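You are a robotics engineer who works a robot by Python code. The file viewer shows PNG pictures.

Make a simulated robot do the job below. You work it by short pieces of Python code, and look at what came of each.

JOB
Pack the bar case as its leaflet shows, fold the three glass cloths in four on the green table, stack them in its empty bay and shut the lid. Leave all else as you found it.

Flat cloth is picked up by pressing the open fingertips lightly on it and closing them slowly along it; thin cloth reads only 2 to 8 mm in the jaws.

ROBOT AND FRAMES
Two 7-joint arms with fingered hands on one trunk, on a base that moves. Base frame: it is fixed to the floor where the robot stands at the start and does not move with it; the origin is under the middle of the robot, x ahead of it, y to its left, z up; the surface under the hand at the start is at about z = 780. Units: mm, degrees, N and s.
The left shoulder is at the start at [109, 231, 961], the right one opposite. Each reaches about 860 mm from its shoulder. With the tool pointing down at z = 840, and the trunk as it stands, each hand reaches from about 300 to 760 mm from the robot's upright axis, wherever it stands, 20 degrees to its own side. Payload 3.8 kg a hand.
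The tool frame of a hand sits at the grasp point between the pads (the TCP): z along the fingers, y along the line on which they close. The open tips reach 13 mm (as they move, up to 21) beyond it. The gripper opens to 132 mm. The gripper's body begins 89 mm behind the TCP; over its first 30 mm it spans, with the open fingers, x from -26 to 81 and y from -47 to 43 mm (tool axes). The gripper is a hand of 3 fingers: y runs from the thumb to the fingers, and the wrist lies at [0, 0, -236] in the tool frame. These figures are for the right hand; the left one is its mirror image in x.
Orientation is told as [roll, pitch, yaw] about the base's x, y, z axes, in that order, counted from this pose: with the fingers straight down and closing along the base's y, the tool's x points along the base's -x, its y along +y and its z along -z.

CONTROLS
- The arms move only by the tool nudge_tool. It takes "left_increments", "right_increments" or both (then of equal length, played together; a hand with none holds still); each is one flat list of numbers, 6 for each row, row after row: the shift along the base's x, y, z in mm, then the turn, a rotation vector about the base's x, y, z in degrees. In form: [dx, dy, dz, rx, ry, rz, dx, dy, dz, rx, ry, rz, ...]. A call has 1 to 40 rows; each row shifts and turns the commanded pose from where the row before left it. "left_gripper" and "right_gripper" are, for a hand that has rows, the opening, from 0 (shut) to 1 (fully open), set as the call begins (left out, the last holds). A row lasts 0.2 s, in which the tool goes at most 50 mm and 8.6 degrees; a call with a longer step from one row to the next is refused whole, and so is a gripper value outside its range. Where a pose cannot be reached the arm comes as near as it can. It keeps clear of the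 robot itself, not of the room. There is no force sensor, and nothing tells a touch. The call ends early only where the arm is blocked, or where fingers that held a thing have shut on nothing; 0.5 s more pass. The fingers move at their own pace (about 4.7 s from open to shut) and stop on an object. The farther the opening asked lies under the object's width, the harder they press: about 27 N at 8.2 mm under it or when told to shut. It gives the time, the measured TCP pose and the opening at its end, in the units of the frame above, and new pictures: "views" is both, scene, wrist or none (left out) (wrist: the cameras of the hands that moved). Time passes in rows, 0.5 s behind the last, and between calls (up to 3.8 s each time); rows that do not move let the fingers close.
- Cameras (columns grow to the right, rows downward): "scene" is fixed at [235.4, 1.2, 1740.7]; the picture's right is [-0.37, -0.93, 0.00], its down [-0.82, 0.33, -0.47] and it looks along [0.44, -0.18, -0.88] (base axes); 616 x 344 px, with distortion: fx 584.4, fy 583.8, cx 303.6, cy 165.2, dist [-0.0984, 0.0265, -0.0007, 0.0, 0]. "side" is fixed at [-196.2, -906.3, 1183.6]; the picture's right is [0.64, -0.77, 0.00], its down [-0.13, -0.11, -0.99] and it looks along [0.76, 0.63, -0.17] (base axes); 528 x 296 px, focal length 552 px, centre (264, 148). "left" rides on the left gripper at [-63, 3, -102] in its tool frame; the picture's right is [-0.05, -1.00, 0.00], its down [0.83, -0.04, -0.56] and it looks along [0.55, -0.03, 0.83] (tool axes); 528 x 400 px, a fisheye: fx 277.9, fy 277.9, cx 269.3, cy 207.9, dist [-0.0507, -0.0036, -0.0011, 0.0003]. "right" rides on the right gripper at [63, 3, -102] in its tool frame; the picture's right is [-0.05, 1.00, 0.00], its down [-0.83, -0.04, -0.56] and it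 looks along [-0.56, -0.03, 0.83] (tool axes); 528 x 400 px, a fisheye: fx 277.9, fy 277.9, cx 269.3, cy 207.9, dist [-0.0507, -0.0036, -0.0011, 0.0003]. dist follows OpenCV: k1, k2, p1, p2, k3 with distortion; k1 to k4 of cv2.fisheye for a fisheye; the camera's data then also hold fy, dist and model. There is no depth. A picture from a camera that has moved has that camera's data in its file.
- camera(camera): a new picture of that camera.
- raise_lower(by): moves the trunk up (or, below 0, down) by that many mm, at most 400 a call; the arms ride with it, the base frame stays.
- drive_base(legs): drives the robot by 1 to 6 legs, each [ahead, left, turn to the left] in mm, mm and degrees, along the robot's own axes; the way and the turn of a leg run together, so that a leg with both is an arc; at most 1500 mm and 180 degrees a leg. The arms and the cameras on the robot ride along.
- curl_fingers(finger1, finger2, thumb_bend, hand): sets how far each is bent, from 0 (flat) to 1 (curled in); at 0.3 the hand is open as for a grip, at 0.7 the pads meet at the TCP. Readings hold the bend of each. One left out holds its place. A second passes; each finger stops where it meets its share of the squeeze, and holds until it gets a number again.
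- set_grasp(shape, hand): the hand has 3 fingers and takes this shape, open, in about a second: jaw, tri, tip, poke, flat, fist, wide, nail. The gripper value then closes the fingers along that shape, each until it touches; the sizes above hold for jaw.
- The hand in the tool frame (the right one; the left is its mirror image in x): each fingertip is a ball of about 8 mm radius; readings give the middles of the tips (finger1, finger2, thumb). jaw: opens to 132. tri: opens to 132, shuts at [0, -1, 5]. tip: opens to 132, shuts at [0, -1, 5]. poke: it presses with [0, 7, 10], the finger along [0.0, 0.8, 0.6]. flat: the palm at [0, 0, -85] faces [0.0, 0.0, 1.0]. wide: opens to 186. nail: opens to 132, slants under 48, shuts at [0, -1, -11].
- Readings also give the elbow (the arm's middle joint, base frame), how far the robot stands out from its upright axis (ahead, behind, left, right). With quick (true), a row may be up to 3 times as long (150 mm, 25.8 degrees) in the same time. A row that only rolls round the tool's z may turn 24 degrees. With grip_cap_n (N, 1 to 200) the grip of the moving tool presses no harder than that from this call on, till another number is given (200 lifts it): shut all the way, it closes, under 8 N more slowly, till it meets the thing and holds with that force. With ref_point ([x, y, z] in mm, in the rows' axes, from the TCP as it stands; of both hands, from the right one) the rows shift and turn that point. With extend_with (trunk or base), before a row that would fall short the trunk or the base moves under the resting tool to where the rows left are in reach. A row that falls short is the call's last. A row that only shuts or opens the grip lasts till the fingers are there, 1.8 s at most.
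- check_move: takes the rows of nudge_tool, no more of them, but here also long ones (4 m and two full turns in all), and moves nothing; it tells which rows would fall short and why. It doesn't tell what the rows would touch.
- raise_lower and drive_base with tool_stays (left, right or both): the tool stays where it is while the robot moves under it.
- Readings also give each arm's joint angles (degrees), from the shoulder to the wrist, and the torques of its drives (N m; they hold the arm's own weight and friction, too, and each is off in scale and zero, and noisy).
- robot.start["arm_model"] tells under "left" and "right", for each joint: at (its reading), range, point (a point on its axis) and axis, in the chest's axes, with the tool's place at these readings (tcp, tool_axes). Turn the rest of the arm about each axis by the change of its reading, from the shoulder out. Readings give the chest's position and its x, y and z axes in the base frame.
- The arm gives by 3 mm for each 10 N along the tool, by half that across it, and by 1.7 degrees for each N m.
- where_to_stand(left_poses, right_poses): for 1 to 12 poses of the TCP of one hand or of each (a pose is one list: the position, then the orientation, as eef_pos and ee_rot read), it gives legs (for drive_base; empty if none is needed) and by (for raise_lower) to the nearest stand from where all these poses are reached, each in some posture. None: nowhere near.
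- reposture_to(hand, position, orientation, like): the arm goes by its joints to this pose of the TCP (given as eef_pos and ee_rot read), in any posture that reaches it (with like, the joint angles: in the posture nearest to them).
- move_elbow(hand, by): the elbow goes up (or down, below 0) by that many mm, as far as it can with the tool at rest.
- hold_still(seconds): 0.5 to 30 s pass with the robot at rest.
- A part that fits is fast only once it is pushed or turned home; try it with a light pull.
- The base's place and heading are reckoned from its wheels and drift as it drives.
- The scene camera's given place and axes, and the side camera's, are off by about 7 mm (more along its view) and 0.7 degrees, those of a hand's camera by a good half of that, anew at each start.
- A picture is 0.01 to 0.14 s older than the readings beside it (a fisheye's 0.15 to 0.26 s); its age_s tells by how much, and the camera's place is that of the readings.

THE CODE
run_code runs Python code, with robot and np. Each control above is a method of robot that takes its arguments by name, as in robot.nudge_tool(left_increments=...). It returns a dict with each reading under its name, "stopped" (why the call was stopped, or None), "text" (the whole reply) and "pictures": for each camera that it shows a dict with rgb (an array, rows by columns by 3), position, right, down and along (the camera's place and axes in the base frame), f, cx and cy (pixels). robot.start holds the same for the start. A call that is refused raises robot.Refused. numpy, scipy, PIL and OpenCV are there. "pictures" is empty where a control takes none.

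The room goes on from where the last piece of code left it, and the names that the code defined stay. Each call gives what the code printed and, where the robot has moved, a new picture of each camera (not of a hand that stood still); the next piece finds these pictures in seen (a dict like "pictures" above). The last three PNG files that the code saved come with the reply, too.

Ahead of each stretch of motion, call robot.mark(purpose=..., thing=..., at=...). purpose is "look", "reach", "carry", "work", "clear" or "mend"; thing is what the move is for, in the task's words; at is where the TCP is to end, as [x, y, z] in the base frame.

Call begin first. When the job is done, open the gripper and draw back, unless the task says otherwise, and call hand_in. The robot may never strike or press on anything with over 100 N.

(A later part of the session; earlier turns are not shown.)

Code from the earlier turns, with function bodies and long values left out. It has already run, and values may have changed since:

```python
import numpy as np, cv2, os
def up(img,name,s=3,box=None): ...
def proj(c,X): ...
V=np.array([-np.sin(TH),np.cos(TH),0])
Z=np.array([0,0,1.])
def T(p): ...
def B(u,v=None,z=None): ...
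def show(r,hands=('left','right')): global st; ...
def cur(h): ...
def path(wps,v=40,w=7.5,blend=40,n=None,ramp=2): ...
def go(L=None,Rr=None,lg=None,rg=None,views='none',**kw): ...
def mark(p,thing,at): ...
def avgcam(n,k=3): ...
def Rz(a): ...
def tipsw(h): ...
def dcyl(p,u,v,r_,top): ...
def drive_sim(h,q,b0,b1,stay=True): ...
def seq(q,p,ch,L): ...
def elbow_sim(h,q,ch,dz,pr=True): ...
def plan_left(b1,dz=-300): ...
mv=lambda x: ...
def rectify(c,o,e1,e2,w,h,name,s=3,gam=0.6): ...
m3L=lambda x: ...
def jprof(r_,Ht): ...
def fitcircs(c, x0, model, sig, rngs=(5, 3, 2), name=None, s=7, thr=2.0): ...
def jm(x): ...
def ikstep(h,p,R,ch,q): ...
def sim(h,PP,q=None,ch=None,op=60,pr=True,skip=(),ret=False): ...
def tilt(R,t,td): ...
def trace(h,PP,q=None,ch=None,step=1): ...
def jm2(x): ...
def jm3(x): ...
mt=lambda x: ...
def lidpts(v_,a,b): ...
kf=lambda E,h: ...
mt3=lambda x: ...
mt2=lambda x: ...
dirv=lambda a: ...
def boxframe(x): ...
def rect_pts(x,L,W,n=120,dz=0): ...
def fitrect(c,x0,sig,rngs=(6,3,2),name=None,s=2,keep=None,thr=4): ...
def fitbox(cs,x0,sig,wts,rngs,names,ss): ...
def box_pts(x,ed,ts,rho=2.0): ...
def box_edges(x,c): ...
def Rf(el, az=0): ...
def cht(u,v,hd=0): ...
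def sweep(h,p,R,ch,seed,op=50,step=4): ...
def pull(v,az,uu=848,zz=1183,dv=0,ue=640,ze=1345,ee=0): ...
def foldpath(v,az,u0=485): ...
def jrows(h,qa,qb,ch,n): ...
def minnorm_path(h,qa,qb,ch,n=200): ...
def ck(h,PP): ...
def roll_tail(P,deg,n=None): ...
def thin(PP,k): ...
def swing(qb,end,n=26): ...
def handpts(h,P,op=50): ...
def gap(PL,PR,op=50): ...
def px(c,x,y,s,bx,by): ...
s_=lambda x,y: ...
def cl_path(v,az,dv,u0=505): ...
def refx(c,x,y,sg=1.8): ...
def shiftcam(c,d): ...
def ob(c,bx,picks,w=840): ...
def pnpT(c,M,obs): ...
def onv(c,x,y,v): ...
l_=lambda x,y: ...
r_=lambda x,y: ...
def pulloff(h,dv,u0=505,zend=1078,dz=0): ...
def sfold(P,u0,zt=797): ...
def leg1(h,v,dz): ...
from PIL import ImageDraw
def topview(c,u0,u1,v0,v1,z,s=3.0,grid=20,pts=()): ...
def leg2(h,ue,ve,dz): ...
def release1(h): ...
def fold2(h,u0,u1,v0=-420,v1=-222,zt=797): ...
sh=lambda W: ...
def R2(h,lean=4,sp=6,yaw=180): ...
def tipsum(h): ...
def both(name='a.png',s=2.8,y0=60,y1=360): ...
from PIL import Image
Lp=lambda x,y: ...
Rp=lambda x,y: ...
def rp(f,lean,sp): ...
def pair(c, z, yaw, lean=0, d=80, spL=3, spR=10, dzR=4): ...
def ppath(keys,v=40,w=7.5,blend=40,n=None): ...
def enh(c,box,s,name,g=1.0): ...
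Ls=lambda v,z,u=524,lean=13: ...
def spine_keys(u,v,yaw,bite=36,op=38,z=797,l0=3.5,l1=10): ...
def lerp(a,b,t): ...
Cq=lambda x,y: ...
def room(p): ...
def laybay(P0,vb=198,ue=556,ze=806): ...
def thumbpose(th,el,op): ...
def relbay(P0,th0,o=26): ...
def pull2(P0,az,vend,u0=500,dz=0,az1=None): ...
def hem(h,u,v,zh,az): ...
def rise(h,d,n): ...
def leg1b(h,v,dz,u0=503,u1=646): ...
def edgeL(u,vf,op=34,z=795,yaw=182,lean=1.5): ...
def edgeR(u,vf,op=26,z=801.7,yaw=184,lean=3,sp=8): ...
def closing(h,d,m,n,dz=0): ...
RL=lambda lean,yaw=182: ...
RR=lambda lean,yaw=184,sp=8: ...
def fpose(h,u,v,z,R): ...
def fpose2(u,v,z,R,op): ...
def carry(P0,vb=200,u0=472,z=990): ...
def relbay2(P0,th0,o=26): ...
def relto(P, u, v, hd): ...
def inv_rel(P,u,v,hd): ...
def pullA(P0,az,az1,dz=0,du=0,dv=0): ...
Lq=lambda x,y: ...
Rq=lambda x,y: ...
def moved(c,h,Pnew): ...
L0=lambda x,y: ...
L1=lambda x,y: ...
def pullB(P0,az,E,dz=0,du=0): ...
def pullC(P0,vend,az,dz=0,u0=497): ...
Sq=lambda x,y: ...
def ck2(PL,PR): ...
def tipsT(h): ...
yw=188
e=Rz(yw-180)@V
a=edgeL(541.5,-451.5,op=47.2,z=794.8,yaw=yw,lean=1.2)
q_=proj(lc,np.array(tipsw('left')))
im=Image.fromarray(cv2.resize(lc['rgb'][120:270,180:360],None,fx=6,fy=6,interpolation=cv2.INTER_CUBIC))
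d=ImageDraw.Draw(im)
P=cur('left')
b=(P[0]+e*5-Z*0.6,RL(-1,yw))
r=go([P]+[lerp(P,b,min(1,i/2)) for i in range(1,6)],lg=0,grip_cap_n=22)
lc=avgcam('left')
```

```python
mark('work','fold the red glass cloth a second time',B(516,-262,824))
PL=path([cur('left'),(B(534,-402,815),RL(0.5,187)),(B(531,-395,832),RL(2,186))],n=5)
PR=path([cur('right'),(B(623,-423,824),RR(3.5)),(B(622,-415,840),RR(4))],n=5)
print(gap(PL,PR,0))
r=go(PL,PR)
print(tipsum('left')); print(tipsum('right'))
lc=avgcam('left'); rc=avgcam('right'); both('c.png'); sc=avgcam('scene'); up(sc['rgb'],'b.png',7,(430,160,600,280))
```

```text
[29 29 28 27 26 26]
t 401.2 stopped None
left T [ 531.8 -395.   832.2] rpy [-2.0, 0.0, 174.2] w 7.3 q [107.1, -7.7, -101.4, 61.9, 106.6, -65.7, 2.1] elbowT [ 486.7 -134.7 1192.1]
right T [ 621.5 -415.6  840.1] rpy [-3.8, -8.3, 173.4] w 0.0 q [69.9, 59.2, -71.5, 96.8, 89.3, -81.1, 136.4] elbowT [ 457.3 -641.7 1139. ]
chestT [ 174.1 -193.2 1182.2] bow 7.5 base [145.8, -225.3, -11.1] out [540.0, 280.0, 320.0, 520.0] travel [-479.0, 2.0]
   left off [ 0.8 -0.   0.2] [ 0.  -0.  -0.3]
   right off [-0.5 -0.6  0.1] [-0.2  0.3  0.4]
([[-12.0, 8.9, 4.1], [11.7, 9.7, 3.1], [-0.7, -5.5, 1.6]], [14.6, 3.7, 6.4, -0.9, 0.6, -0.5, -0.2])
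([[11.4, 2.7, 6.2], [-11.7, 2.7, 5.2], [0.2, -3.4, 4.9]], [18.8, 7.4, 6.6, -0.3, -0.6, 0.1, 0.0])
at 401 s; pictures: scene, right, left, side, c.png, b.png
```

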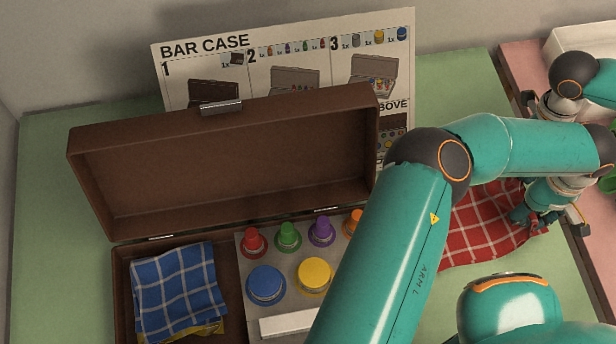

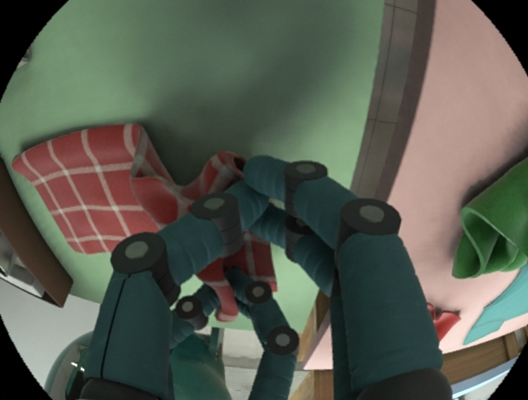

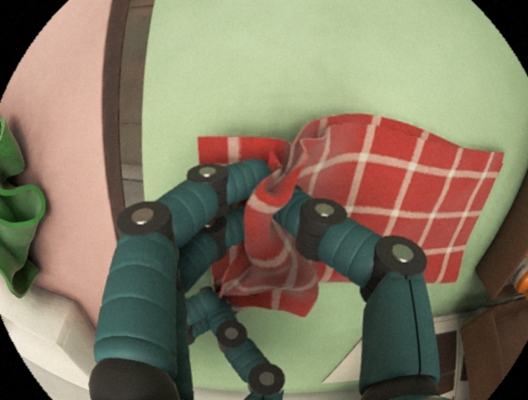

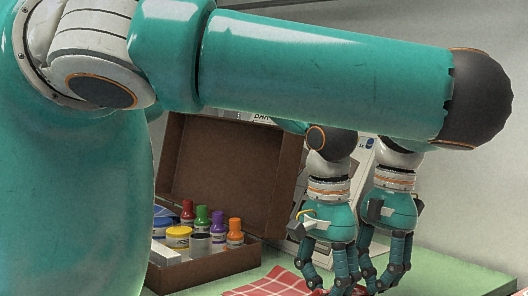

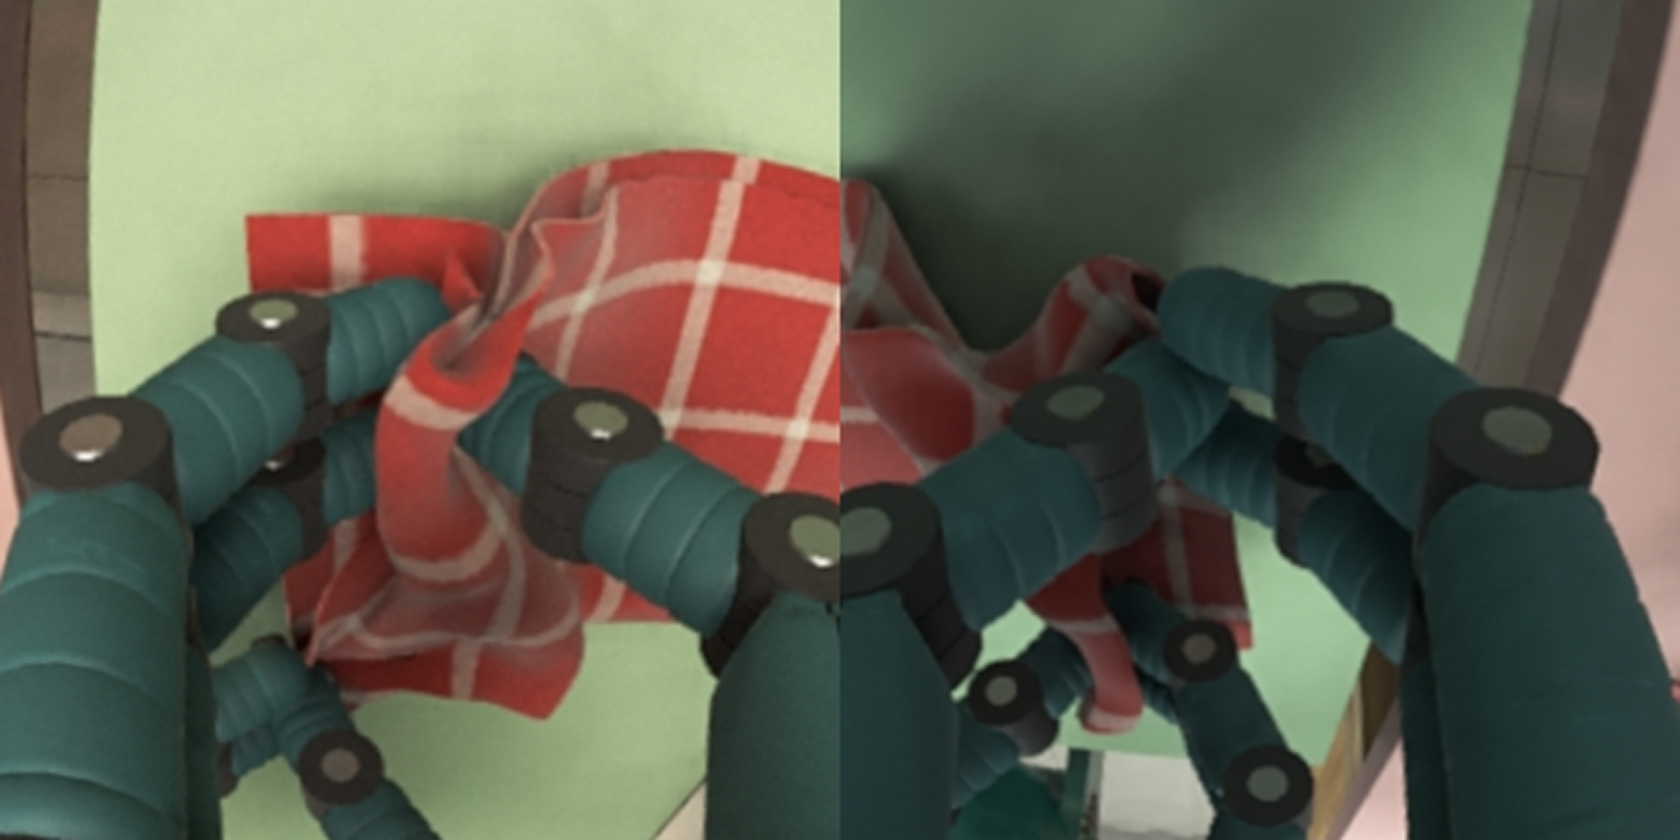

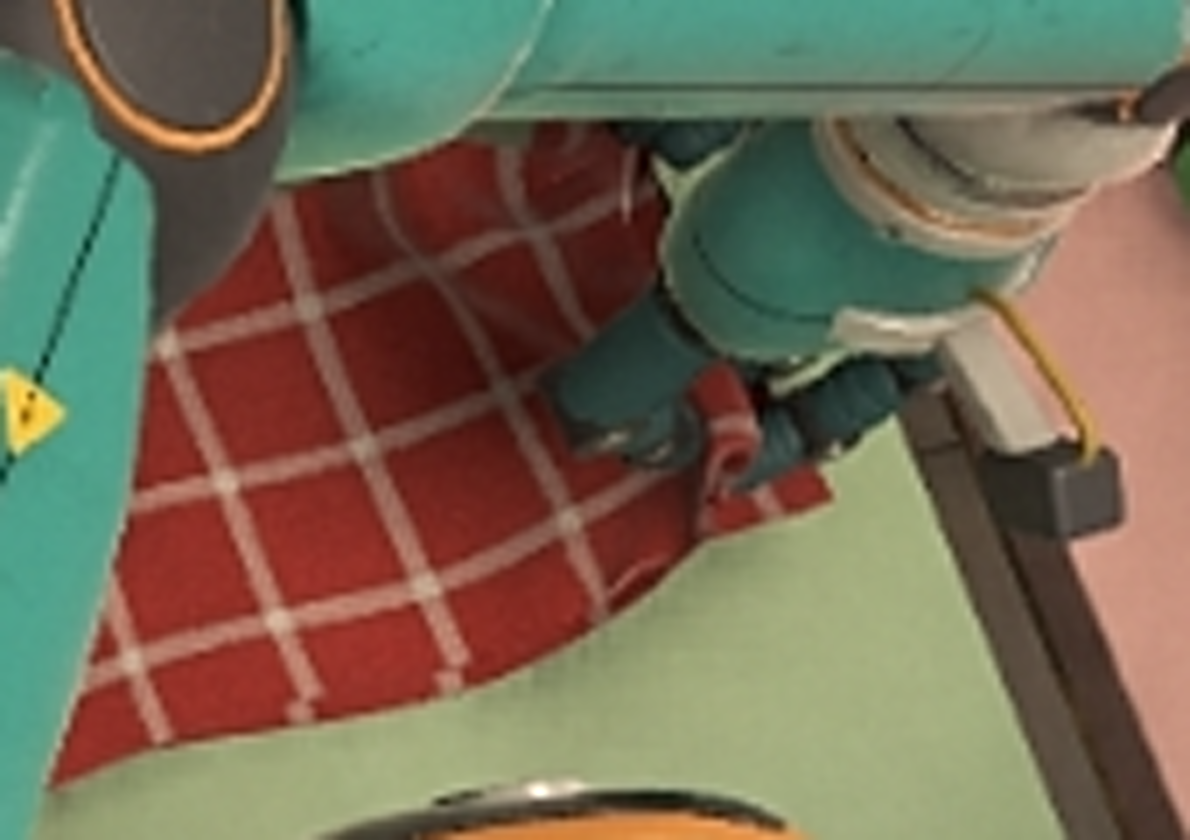

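```python
topview(lc,470,680,-400,-140,785,s=4).save('a.png')
topview(rc,470,680,-400,-140,790,s=4).save('b.png')
```

```text
at 401 s; pictures: a.png, b.png
```

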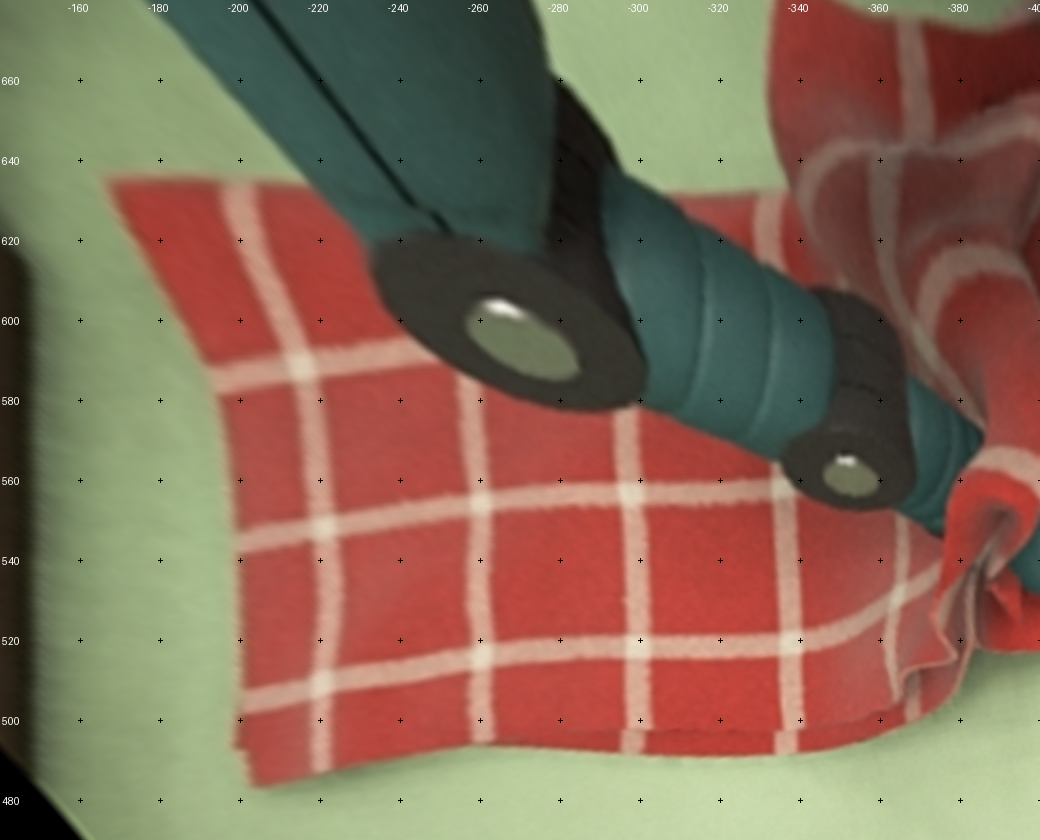

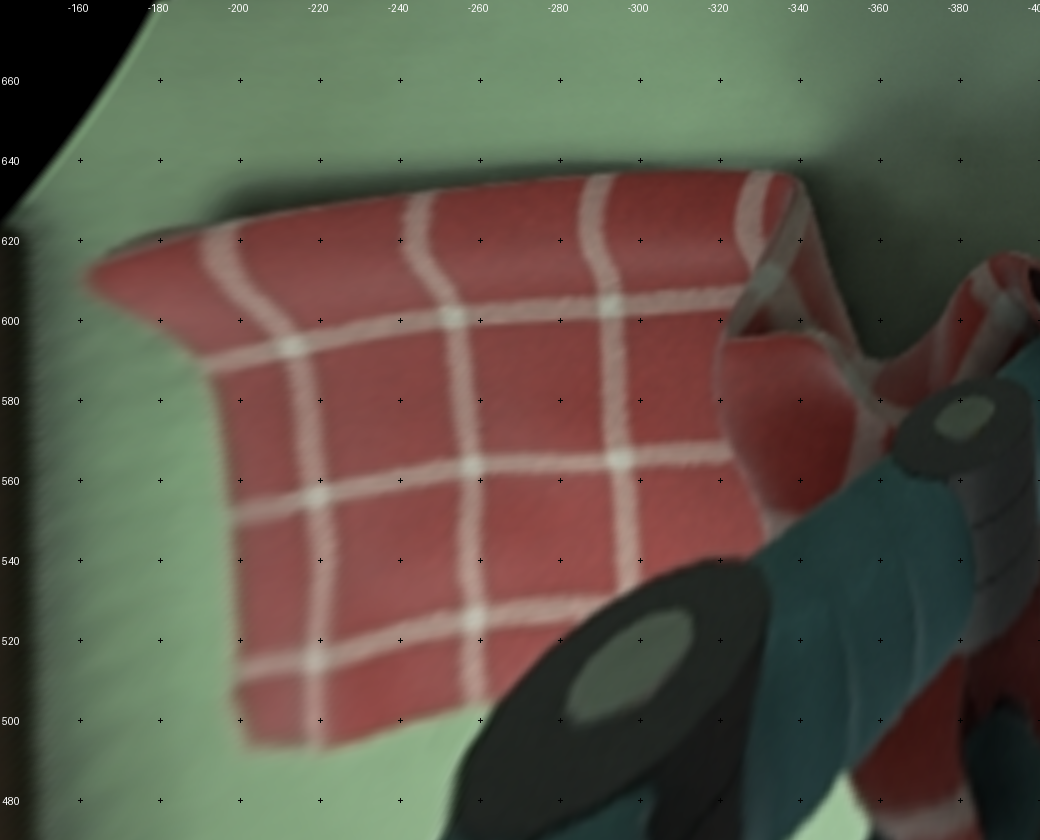

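```python
WL=[cur('left'),(B(526,-370,848),RL(4,185)),(B(521,-335,853),RL(8,184)),(B(517,-300,843),RL(13,183)),(B(515,-276,822),RL(18,182))]
WR=[cur('right'),(B(616,-386,865),RR(6)),(B(611,-341,877),RR(9)),(B(607,-296,867),RR(13)),(B(605,-262,842),RR(17))]
PL,PR=path(WL,n=12,blend=25),path(WR,n=12,blend=25)
print(gap(PL,PR,0)); print(np.round([np.linalg.norm(a[0]-b[0]) for a,b in zip(PL,PR)]))
sim('left',PL,op=0); sim('right',PR,op=0); print(ck2(PL,PR)[:200])
```

```text
[26 25 23 21 18 15 14 13 13 14 16 18 19]
[92. 92. 93. 93. 93. 93. 93. 93. 93. 93. 93. 93. 93.]
left 12 rows err 0.0 q [ 109.    0. -108.   79.  106.  -73.    5.] elb [ 507. -100. 1212.] margin [ 60.  16.  39.  61.  57.  42. 166.] dq 3 {'table': (25, 'fing', 12)}
right 12 rows err 0.0 q [ 70.  46. -69.  97.  90. -74. 146.] elb [ 489. -582. 1105.] margin [97. 69. 76. 44. 72. 33. 26.] dq 2 {}
every row is in reach
left fingertips at the last pose, as now bent (base frame): [[436.0, -378.0, 815.0], [460.0, -383.0, 814.0], [450.0, -367.0, 822.0]]
right fingertips at the last pose, as now ben
at 401 s; pictures: scene, side
```

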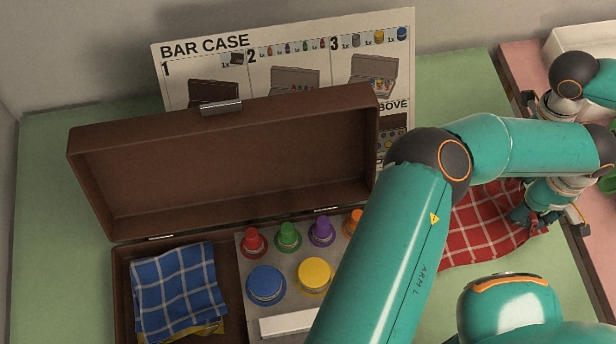

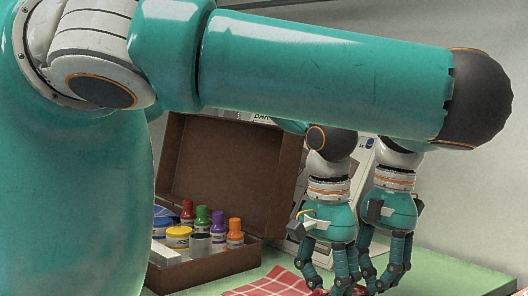

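```python
mark('work','fold the red glass cloth a second time',WL[-1][0])
r=go(PL,PR)
print(tipsum('left')); print(tipsum('right'))
lc=avgcam('left'); rc=avgcam('right'); both('c.png'); sc=avgcam('scene'); up(sc['rgb'],'b.png',7,(370,160,560,290)); sd=avgcam('side'); up(sd['rgb'],'d.png',5,(180,190,440,296))
```

```text
t 404.0 stopped None
left T [ 514.8 -274.7  821.4] rpy [-18.0, 0.0, 170.9] w 7.3 q [109.4, -0.2, -108.9, 78.7, 107.6, -71.6, 5.4] elbowT [ 505.5 -101.4 1216. ]
right T [ 605.3 -262.   841.4] rpy [-17.5, -7.3, 174.8] w 0.0 q [69.9, 45.8, -69.0, 96.8, 90.3, -73.1, 146.1] elbowT [ 489.1 -583.3 1104.9]
chestT [ 174.  -193.2 1182.3] bow 7.4 base [145.8, -225.3, -11.1] out [520.0, 280.0, 320.0, 460.0] travel [-479.0, 2.0]
   left off [-0.2  1.3 -0.6] [-0.   0.   0.4]
   right off [ 0.3  0.  -0.6] [ 0.3 -0.4 -0.1]
([[-12.0, 8.9, 4.1], [11.5, 9.1, 3.7], [-0.7, -5.5, 1.6]], [13.6, 4.3, 6.4, -0.4, 0.6, -0.0, -0.2])
([[11.4, 2.7, 6.2], [-11.7, 2.7, 5.2], [0.2, -3.4, 4.9]], [19.4, 5.4, 7.2, 1.0, -0.3, 0.6, 0.0])
at 404 s; pictures: scene, right, left, side, c.png, b.png, d.png
```

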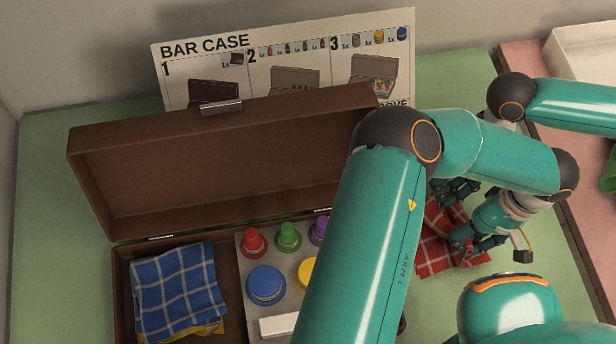

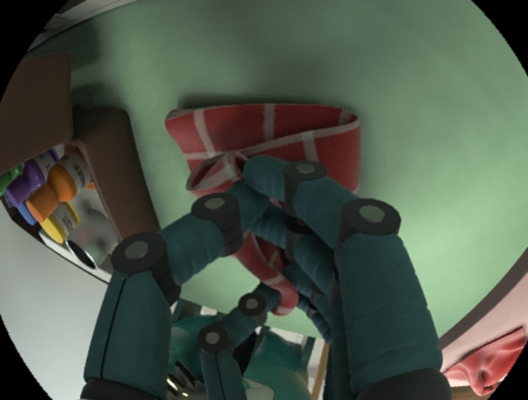

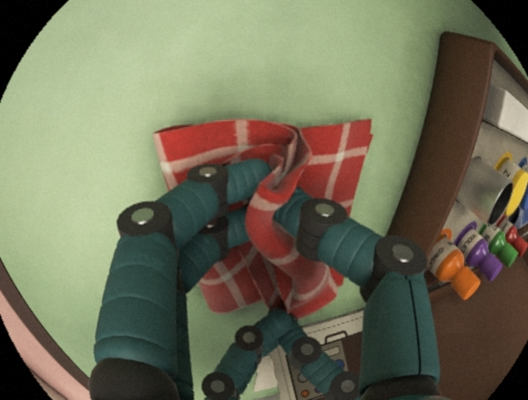

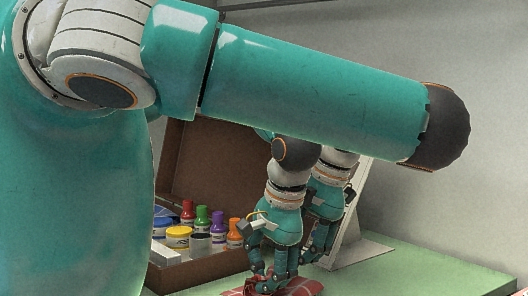

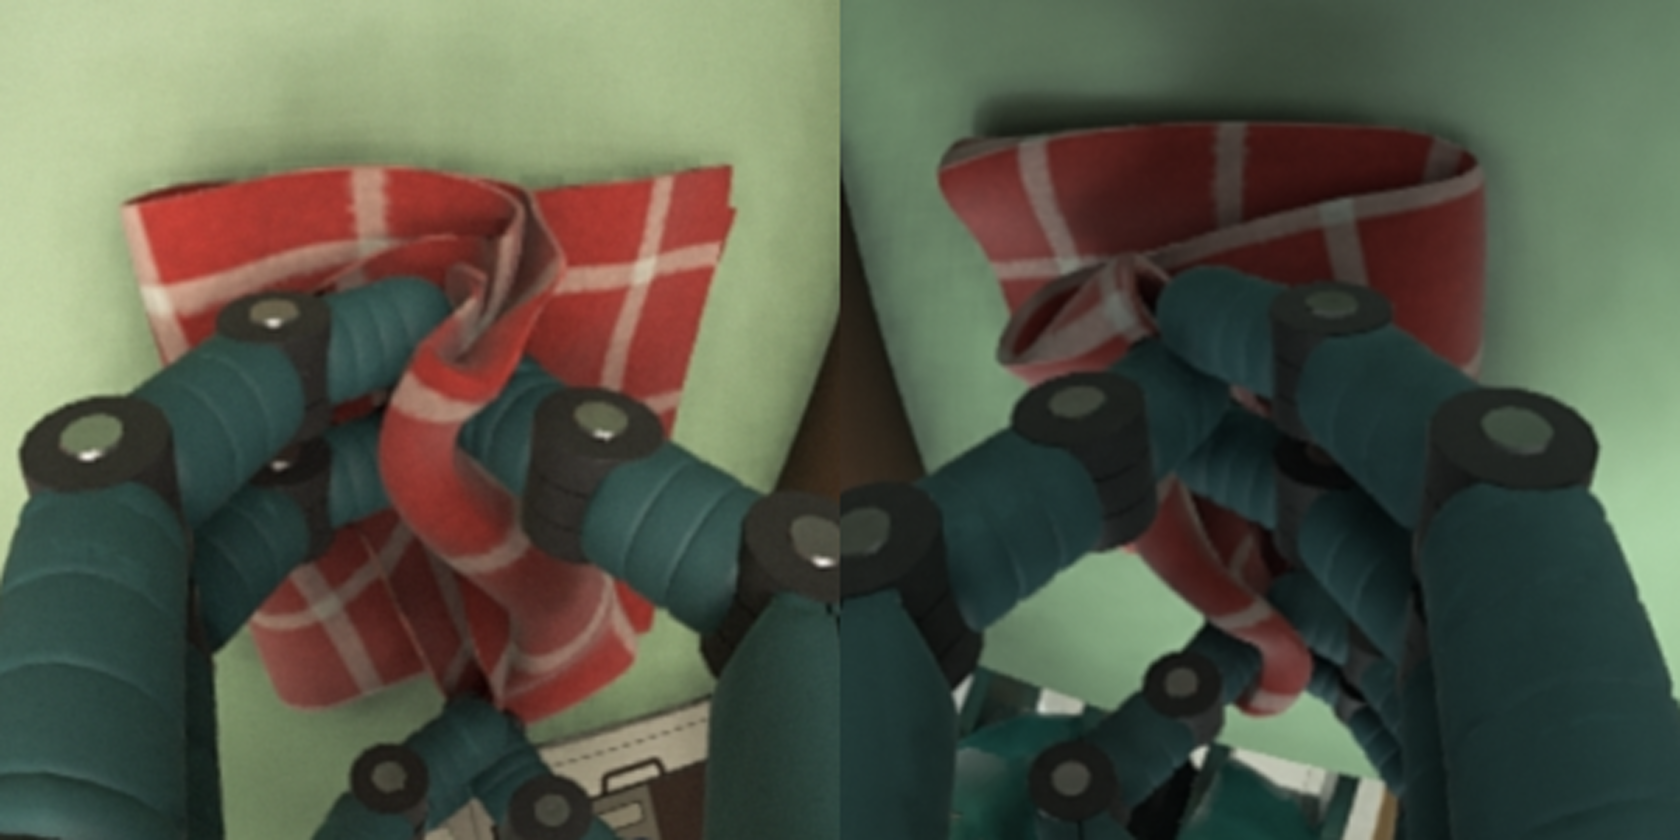

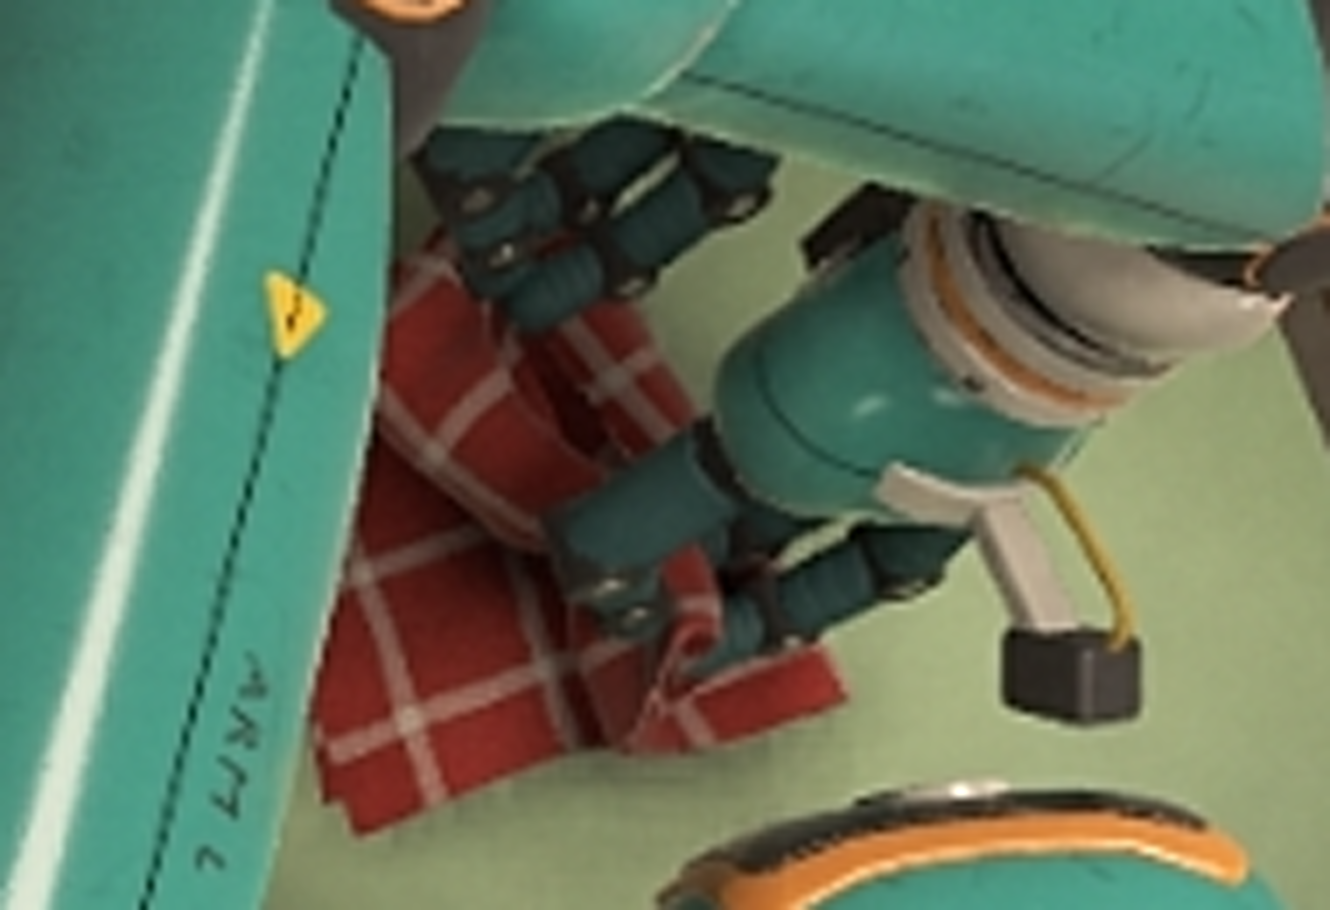

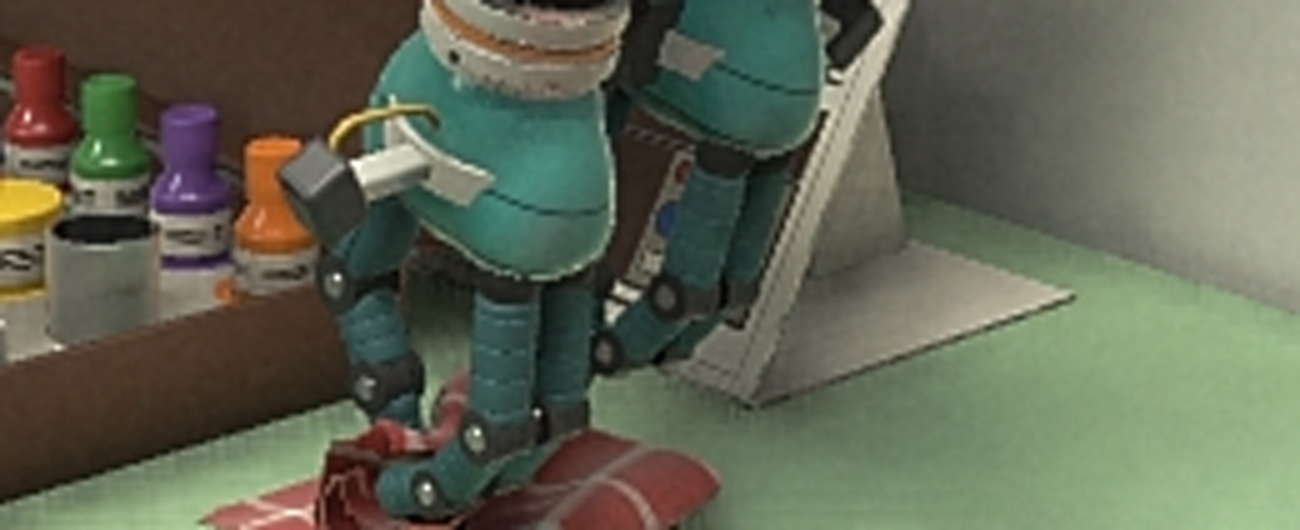

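```python
topview(lc,460,670,-380,-150,785,s=4).save('a.png')
topview(rc,460,670,-380,-150,790,s=4).save('b.png')
topview(sc,460,670,-380,-150,786,s=4).save('c.png')
```

```text
at 404 s; pictures: a.png, b.png, c.png
```

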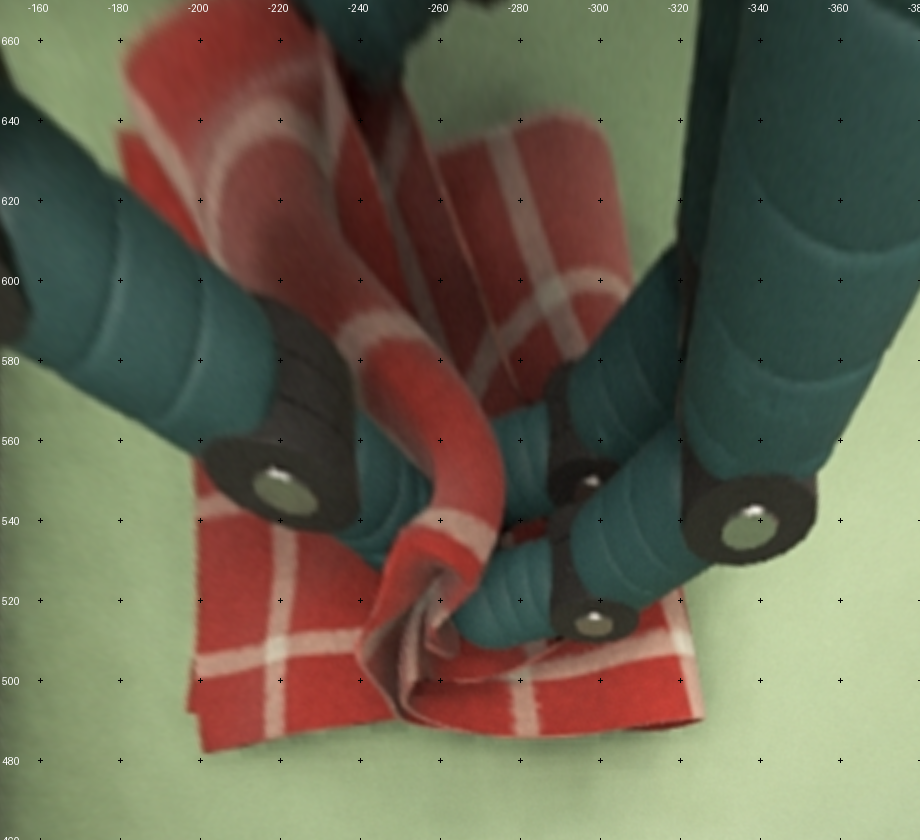

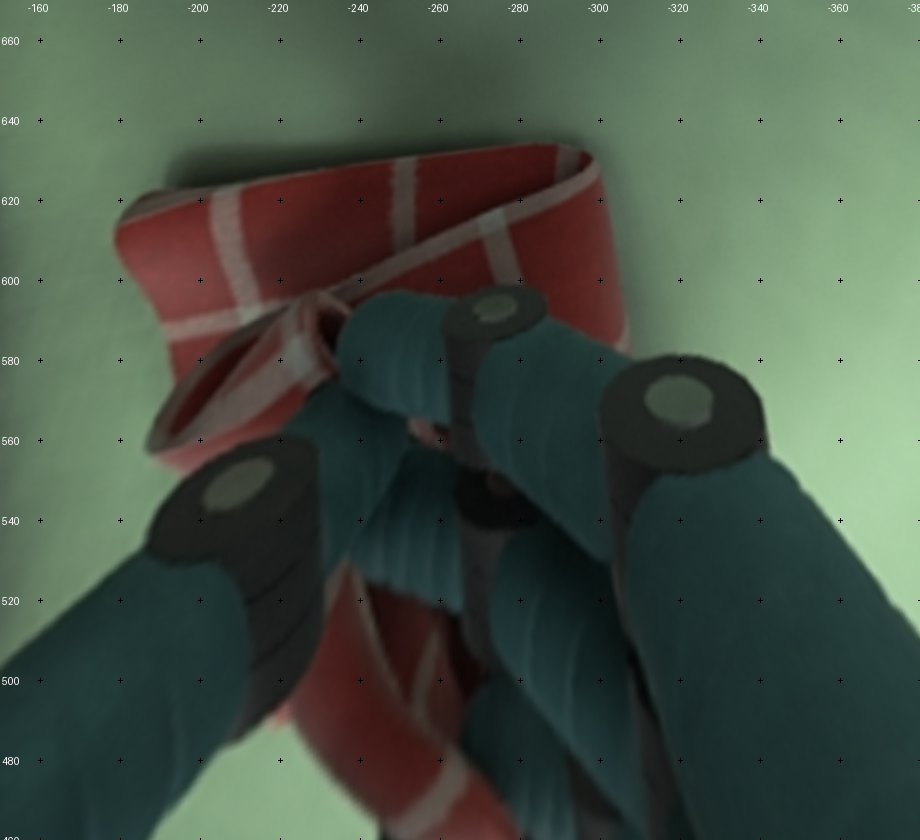

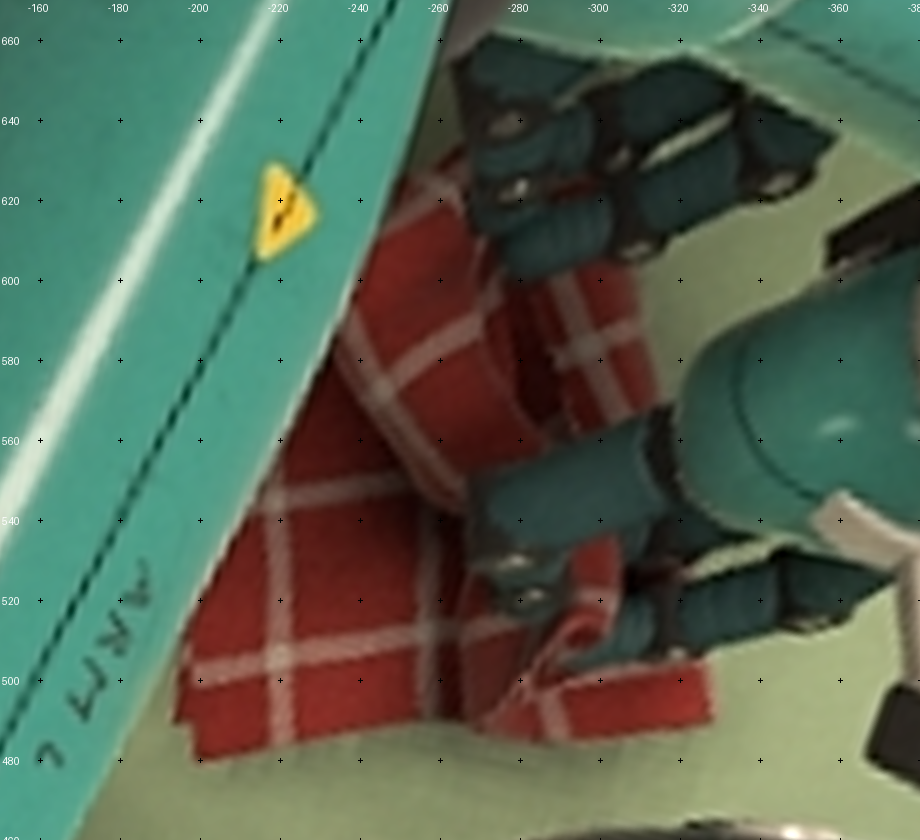

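```python
WL=[cur('left'),(B(517,-298,823),RL(18,173))]
WR=[cur('right'),(B(607,-306,843),RR(17,179))]
PL,PR=path(WL,n=6),path(WR,n=6)
print(gap(PL,PR,0)); print(np.round([np.linalg.norm(a[0]-b[0]) for a,b in zip(PL,PR)]))
sim('left',PL,op=0); sim('right',PR,op=0); print(ck2(PL,PR)[:100])
```

```text
[17 17 17 17 17 17 18]
[94. 93. 93. 92. 92. 92. 93.]
left 6 rows err 0.0 q [ 110.   -4. -108.   75.  106.  -73.   -3.] elb [ 496. -119. 1210.] margin [ 60.  19.  38.  66.  57.  42. 167.] dq 2 {'table': (25, 'fing', 2)}
right 6 rows err 0.0 q [ 67.  53. -68. 100.  91. -72. 147.] elb [ 469. -617. 1112.] margin [100.  69.  78.  44.  73.  42.  25.] dq 2 {}
every row is in reach
left fingertips at the last pose, as now bent (base frame): [[433.0, -399.0, 8
at 404 s; pictures: scene, side
```

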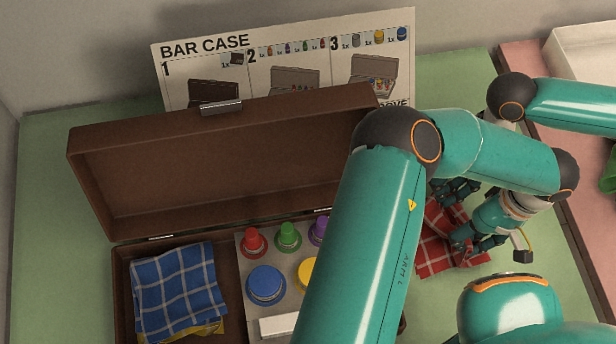

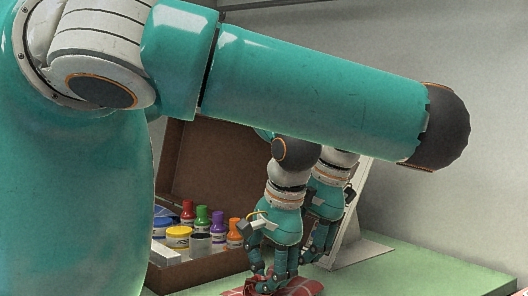

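```python
mark('work','set the red glass cloth\'s fold on its middle',WL[-1][0])
r=go(PL,PR)
def look3(u0=460,u1=670,v0=-380,v1=-150):
    global lc,rc,sc,sd
    lc=avgcam('left'); rc=avgcam('right'); sc=avgcam('scene'); sd=avgcam('side')
    a=[np.array(topview(c,u0,u1,v0,v1,z,s=3.2)) for c,z in((lc,785),(rc,790),(sc,786))]
    Image.fromarray(np.hstack(a[:2])).save('a.png')
    b=cv2.resize(sd['rgb'][190:296,200:400],None,fx=4,fy=4,interpolation=cv2.INTER_CUBIC); b=np.vstack([b,np.zeros((a[2].shape[0]-b.shape[0],b.shape[1],3),np.uint8)])
    Image.fromarray(np.hstack([a[2],b])).save('b.png')
    both('c.png',2.4,60,380)
look3()
```

```text
t 405.6 stopped None
left T [ 516.8 -299.   823.3] rpy [-18.0, 0.0, 161.6] w 6.9 q [109.6, -4.0, -107.5, 74.6, 105.6, -73.4, -2.8] elbowT [ 496.1 -120.6 1210. ]
right T [ 607.7 -305.8  843.3] rpy [-17.3, -7.9, 169.7] w 0.0 q [67.3, 52.4, -67.3, 99.5, 91.4, -72.5, 146.7] elbowT [ 469.5 -616.8 1111. ]
chestT [ 174.1 -193.1 1182.2] bow 7.5 base [145.8, -225.3, -11.1] out [520.0, 280.0, 320.0, 490.0] travel [-479.0, 2.0]
   left off [-0.2 -1.   0.3] [-0.  -0.   0.1]
   right off [0.7 0.2 0.3] [ 0.2  0.2 -0.2]
at 406 s; pictures: scene, right, left, side, a.png, b.png, c.png
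```

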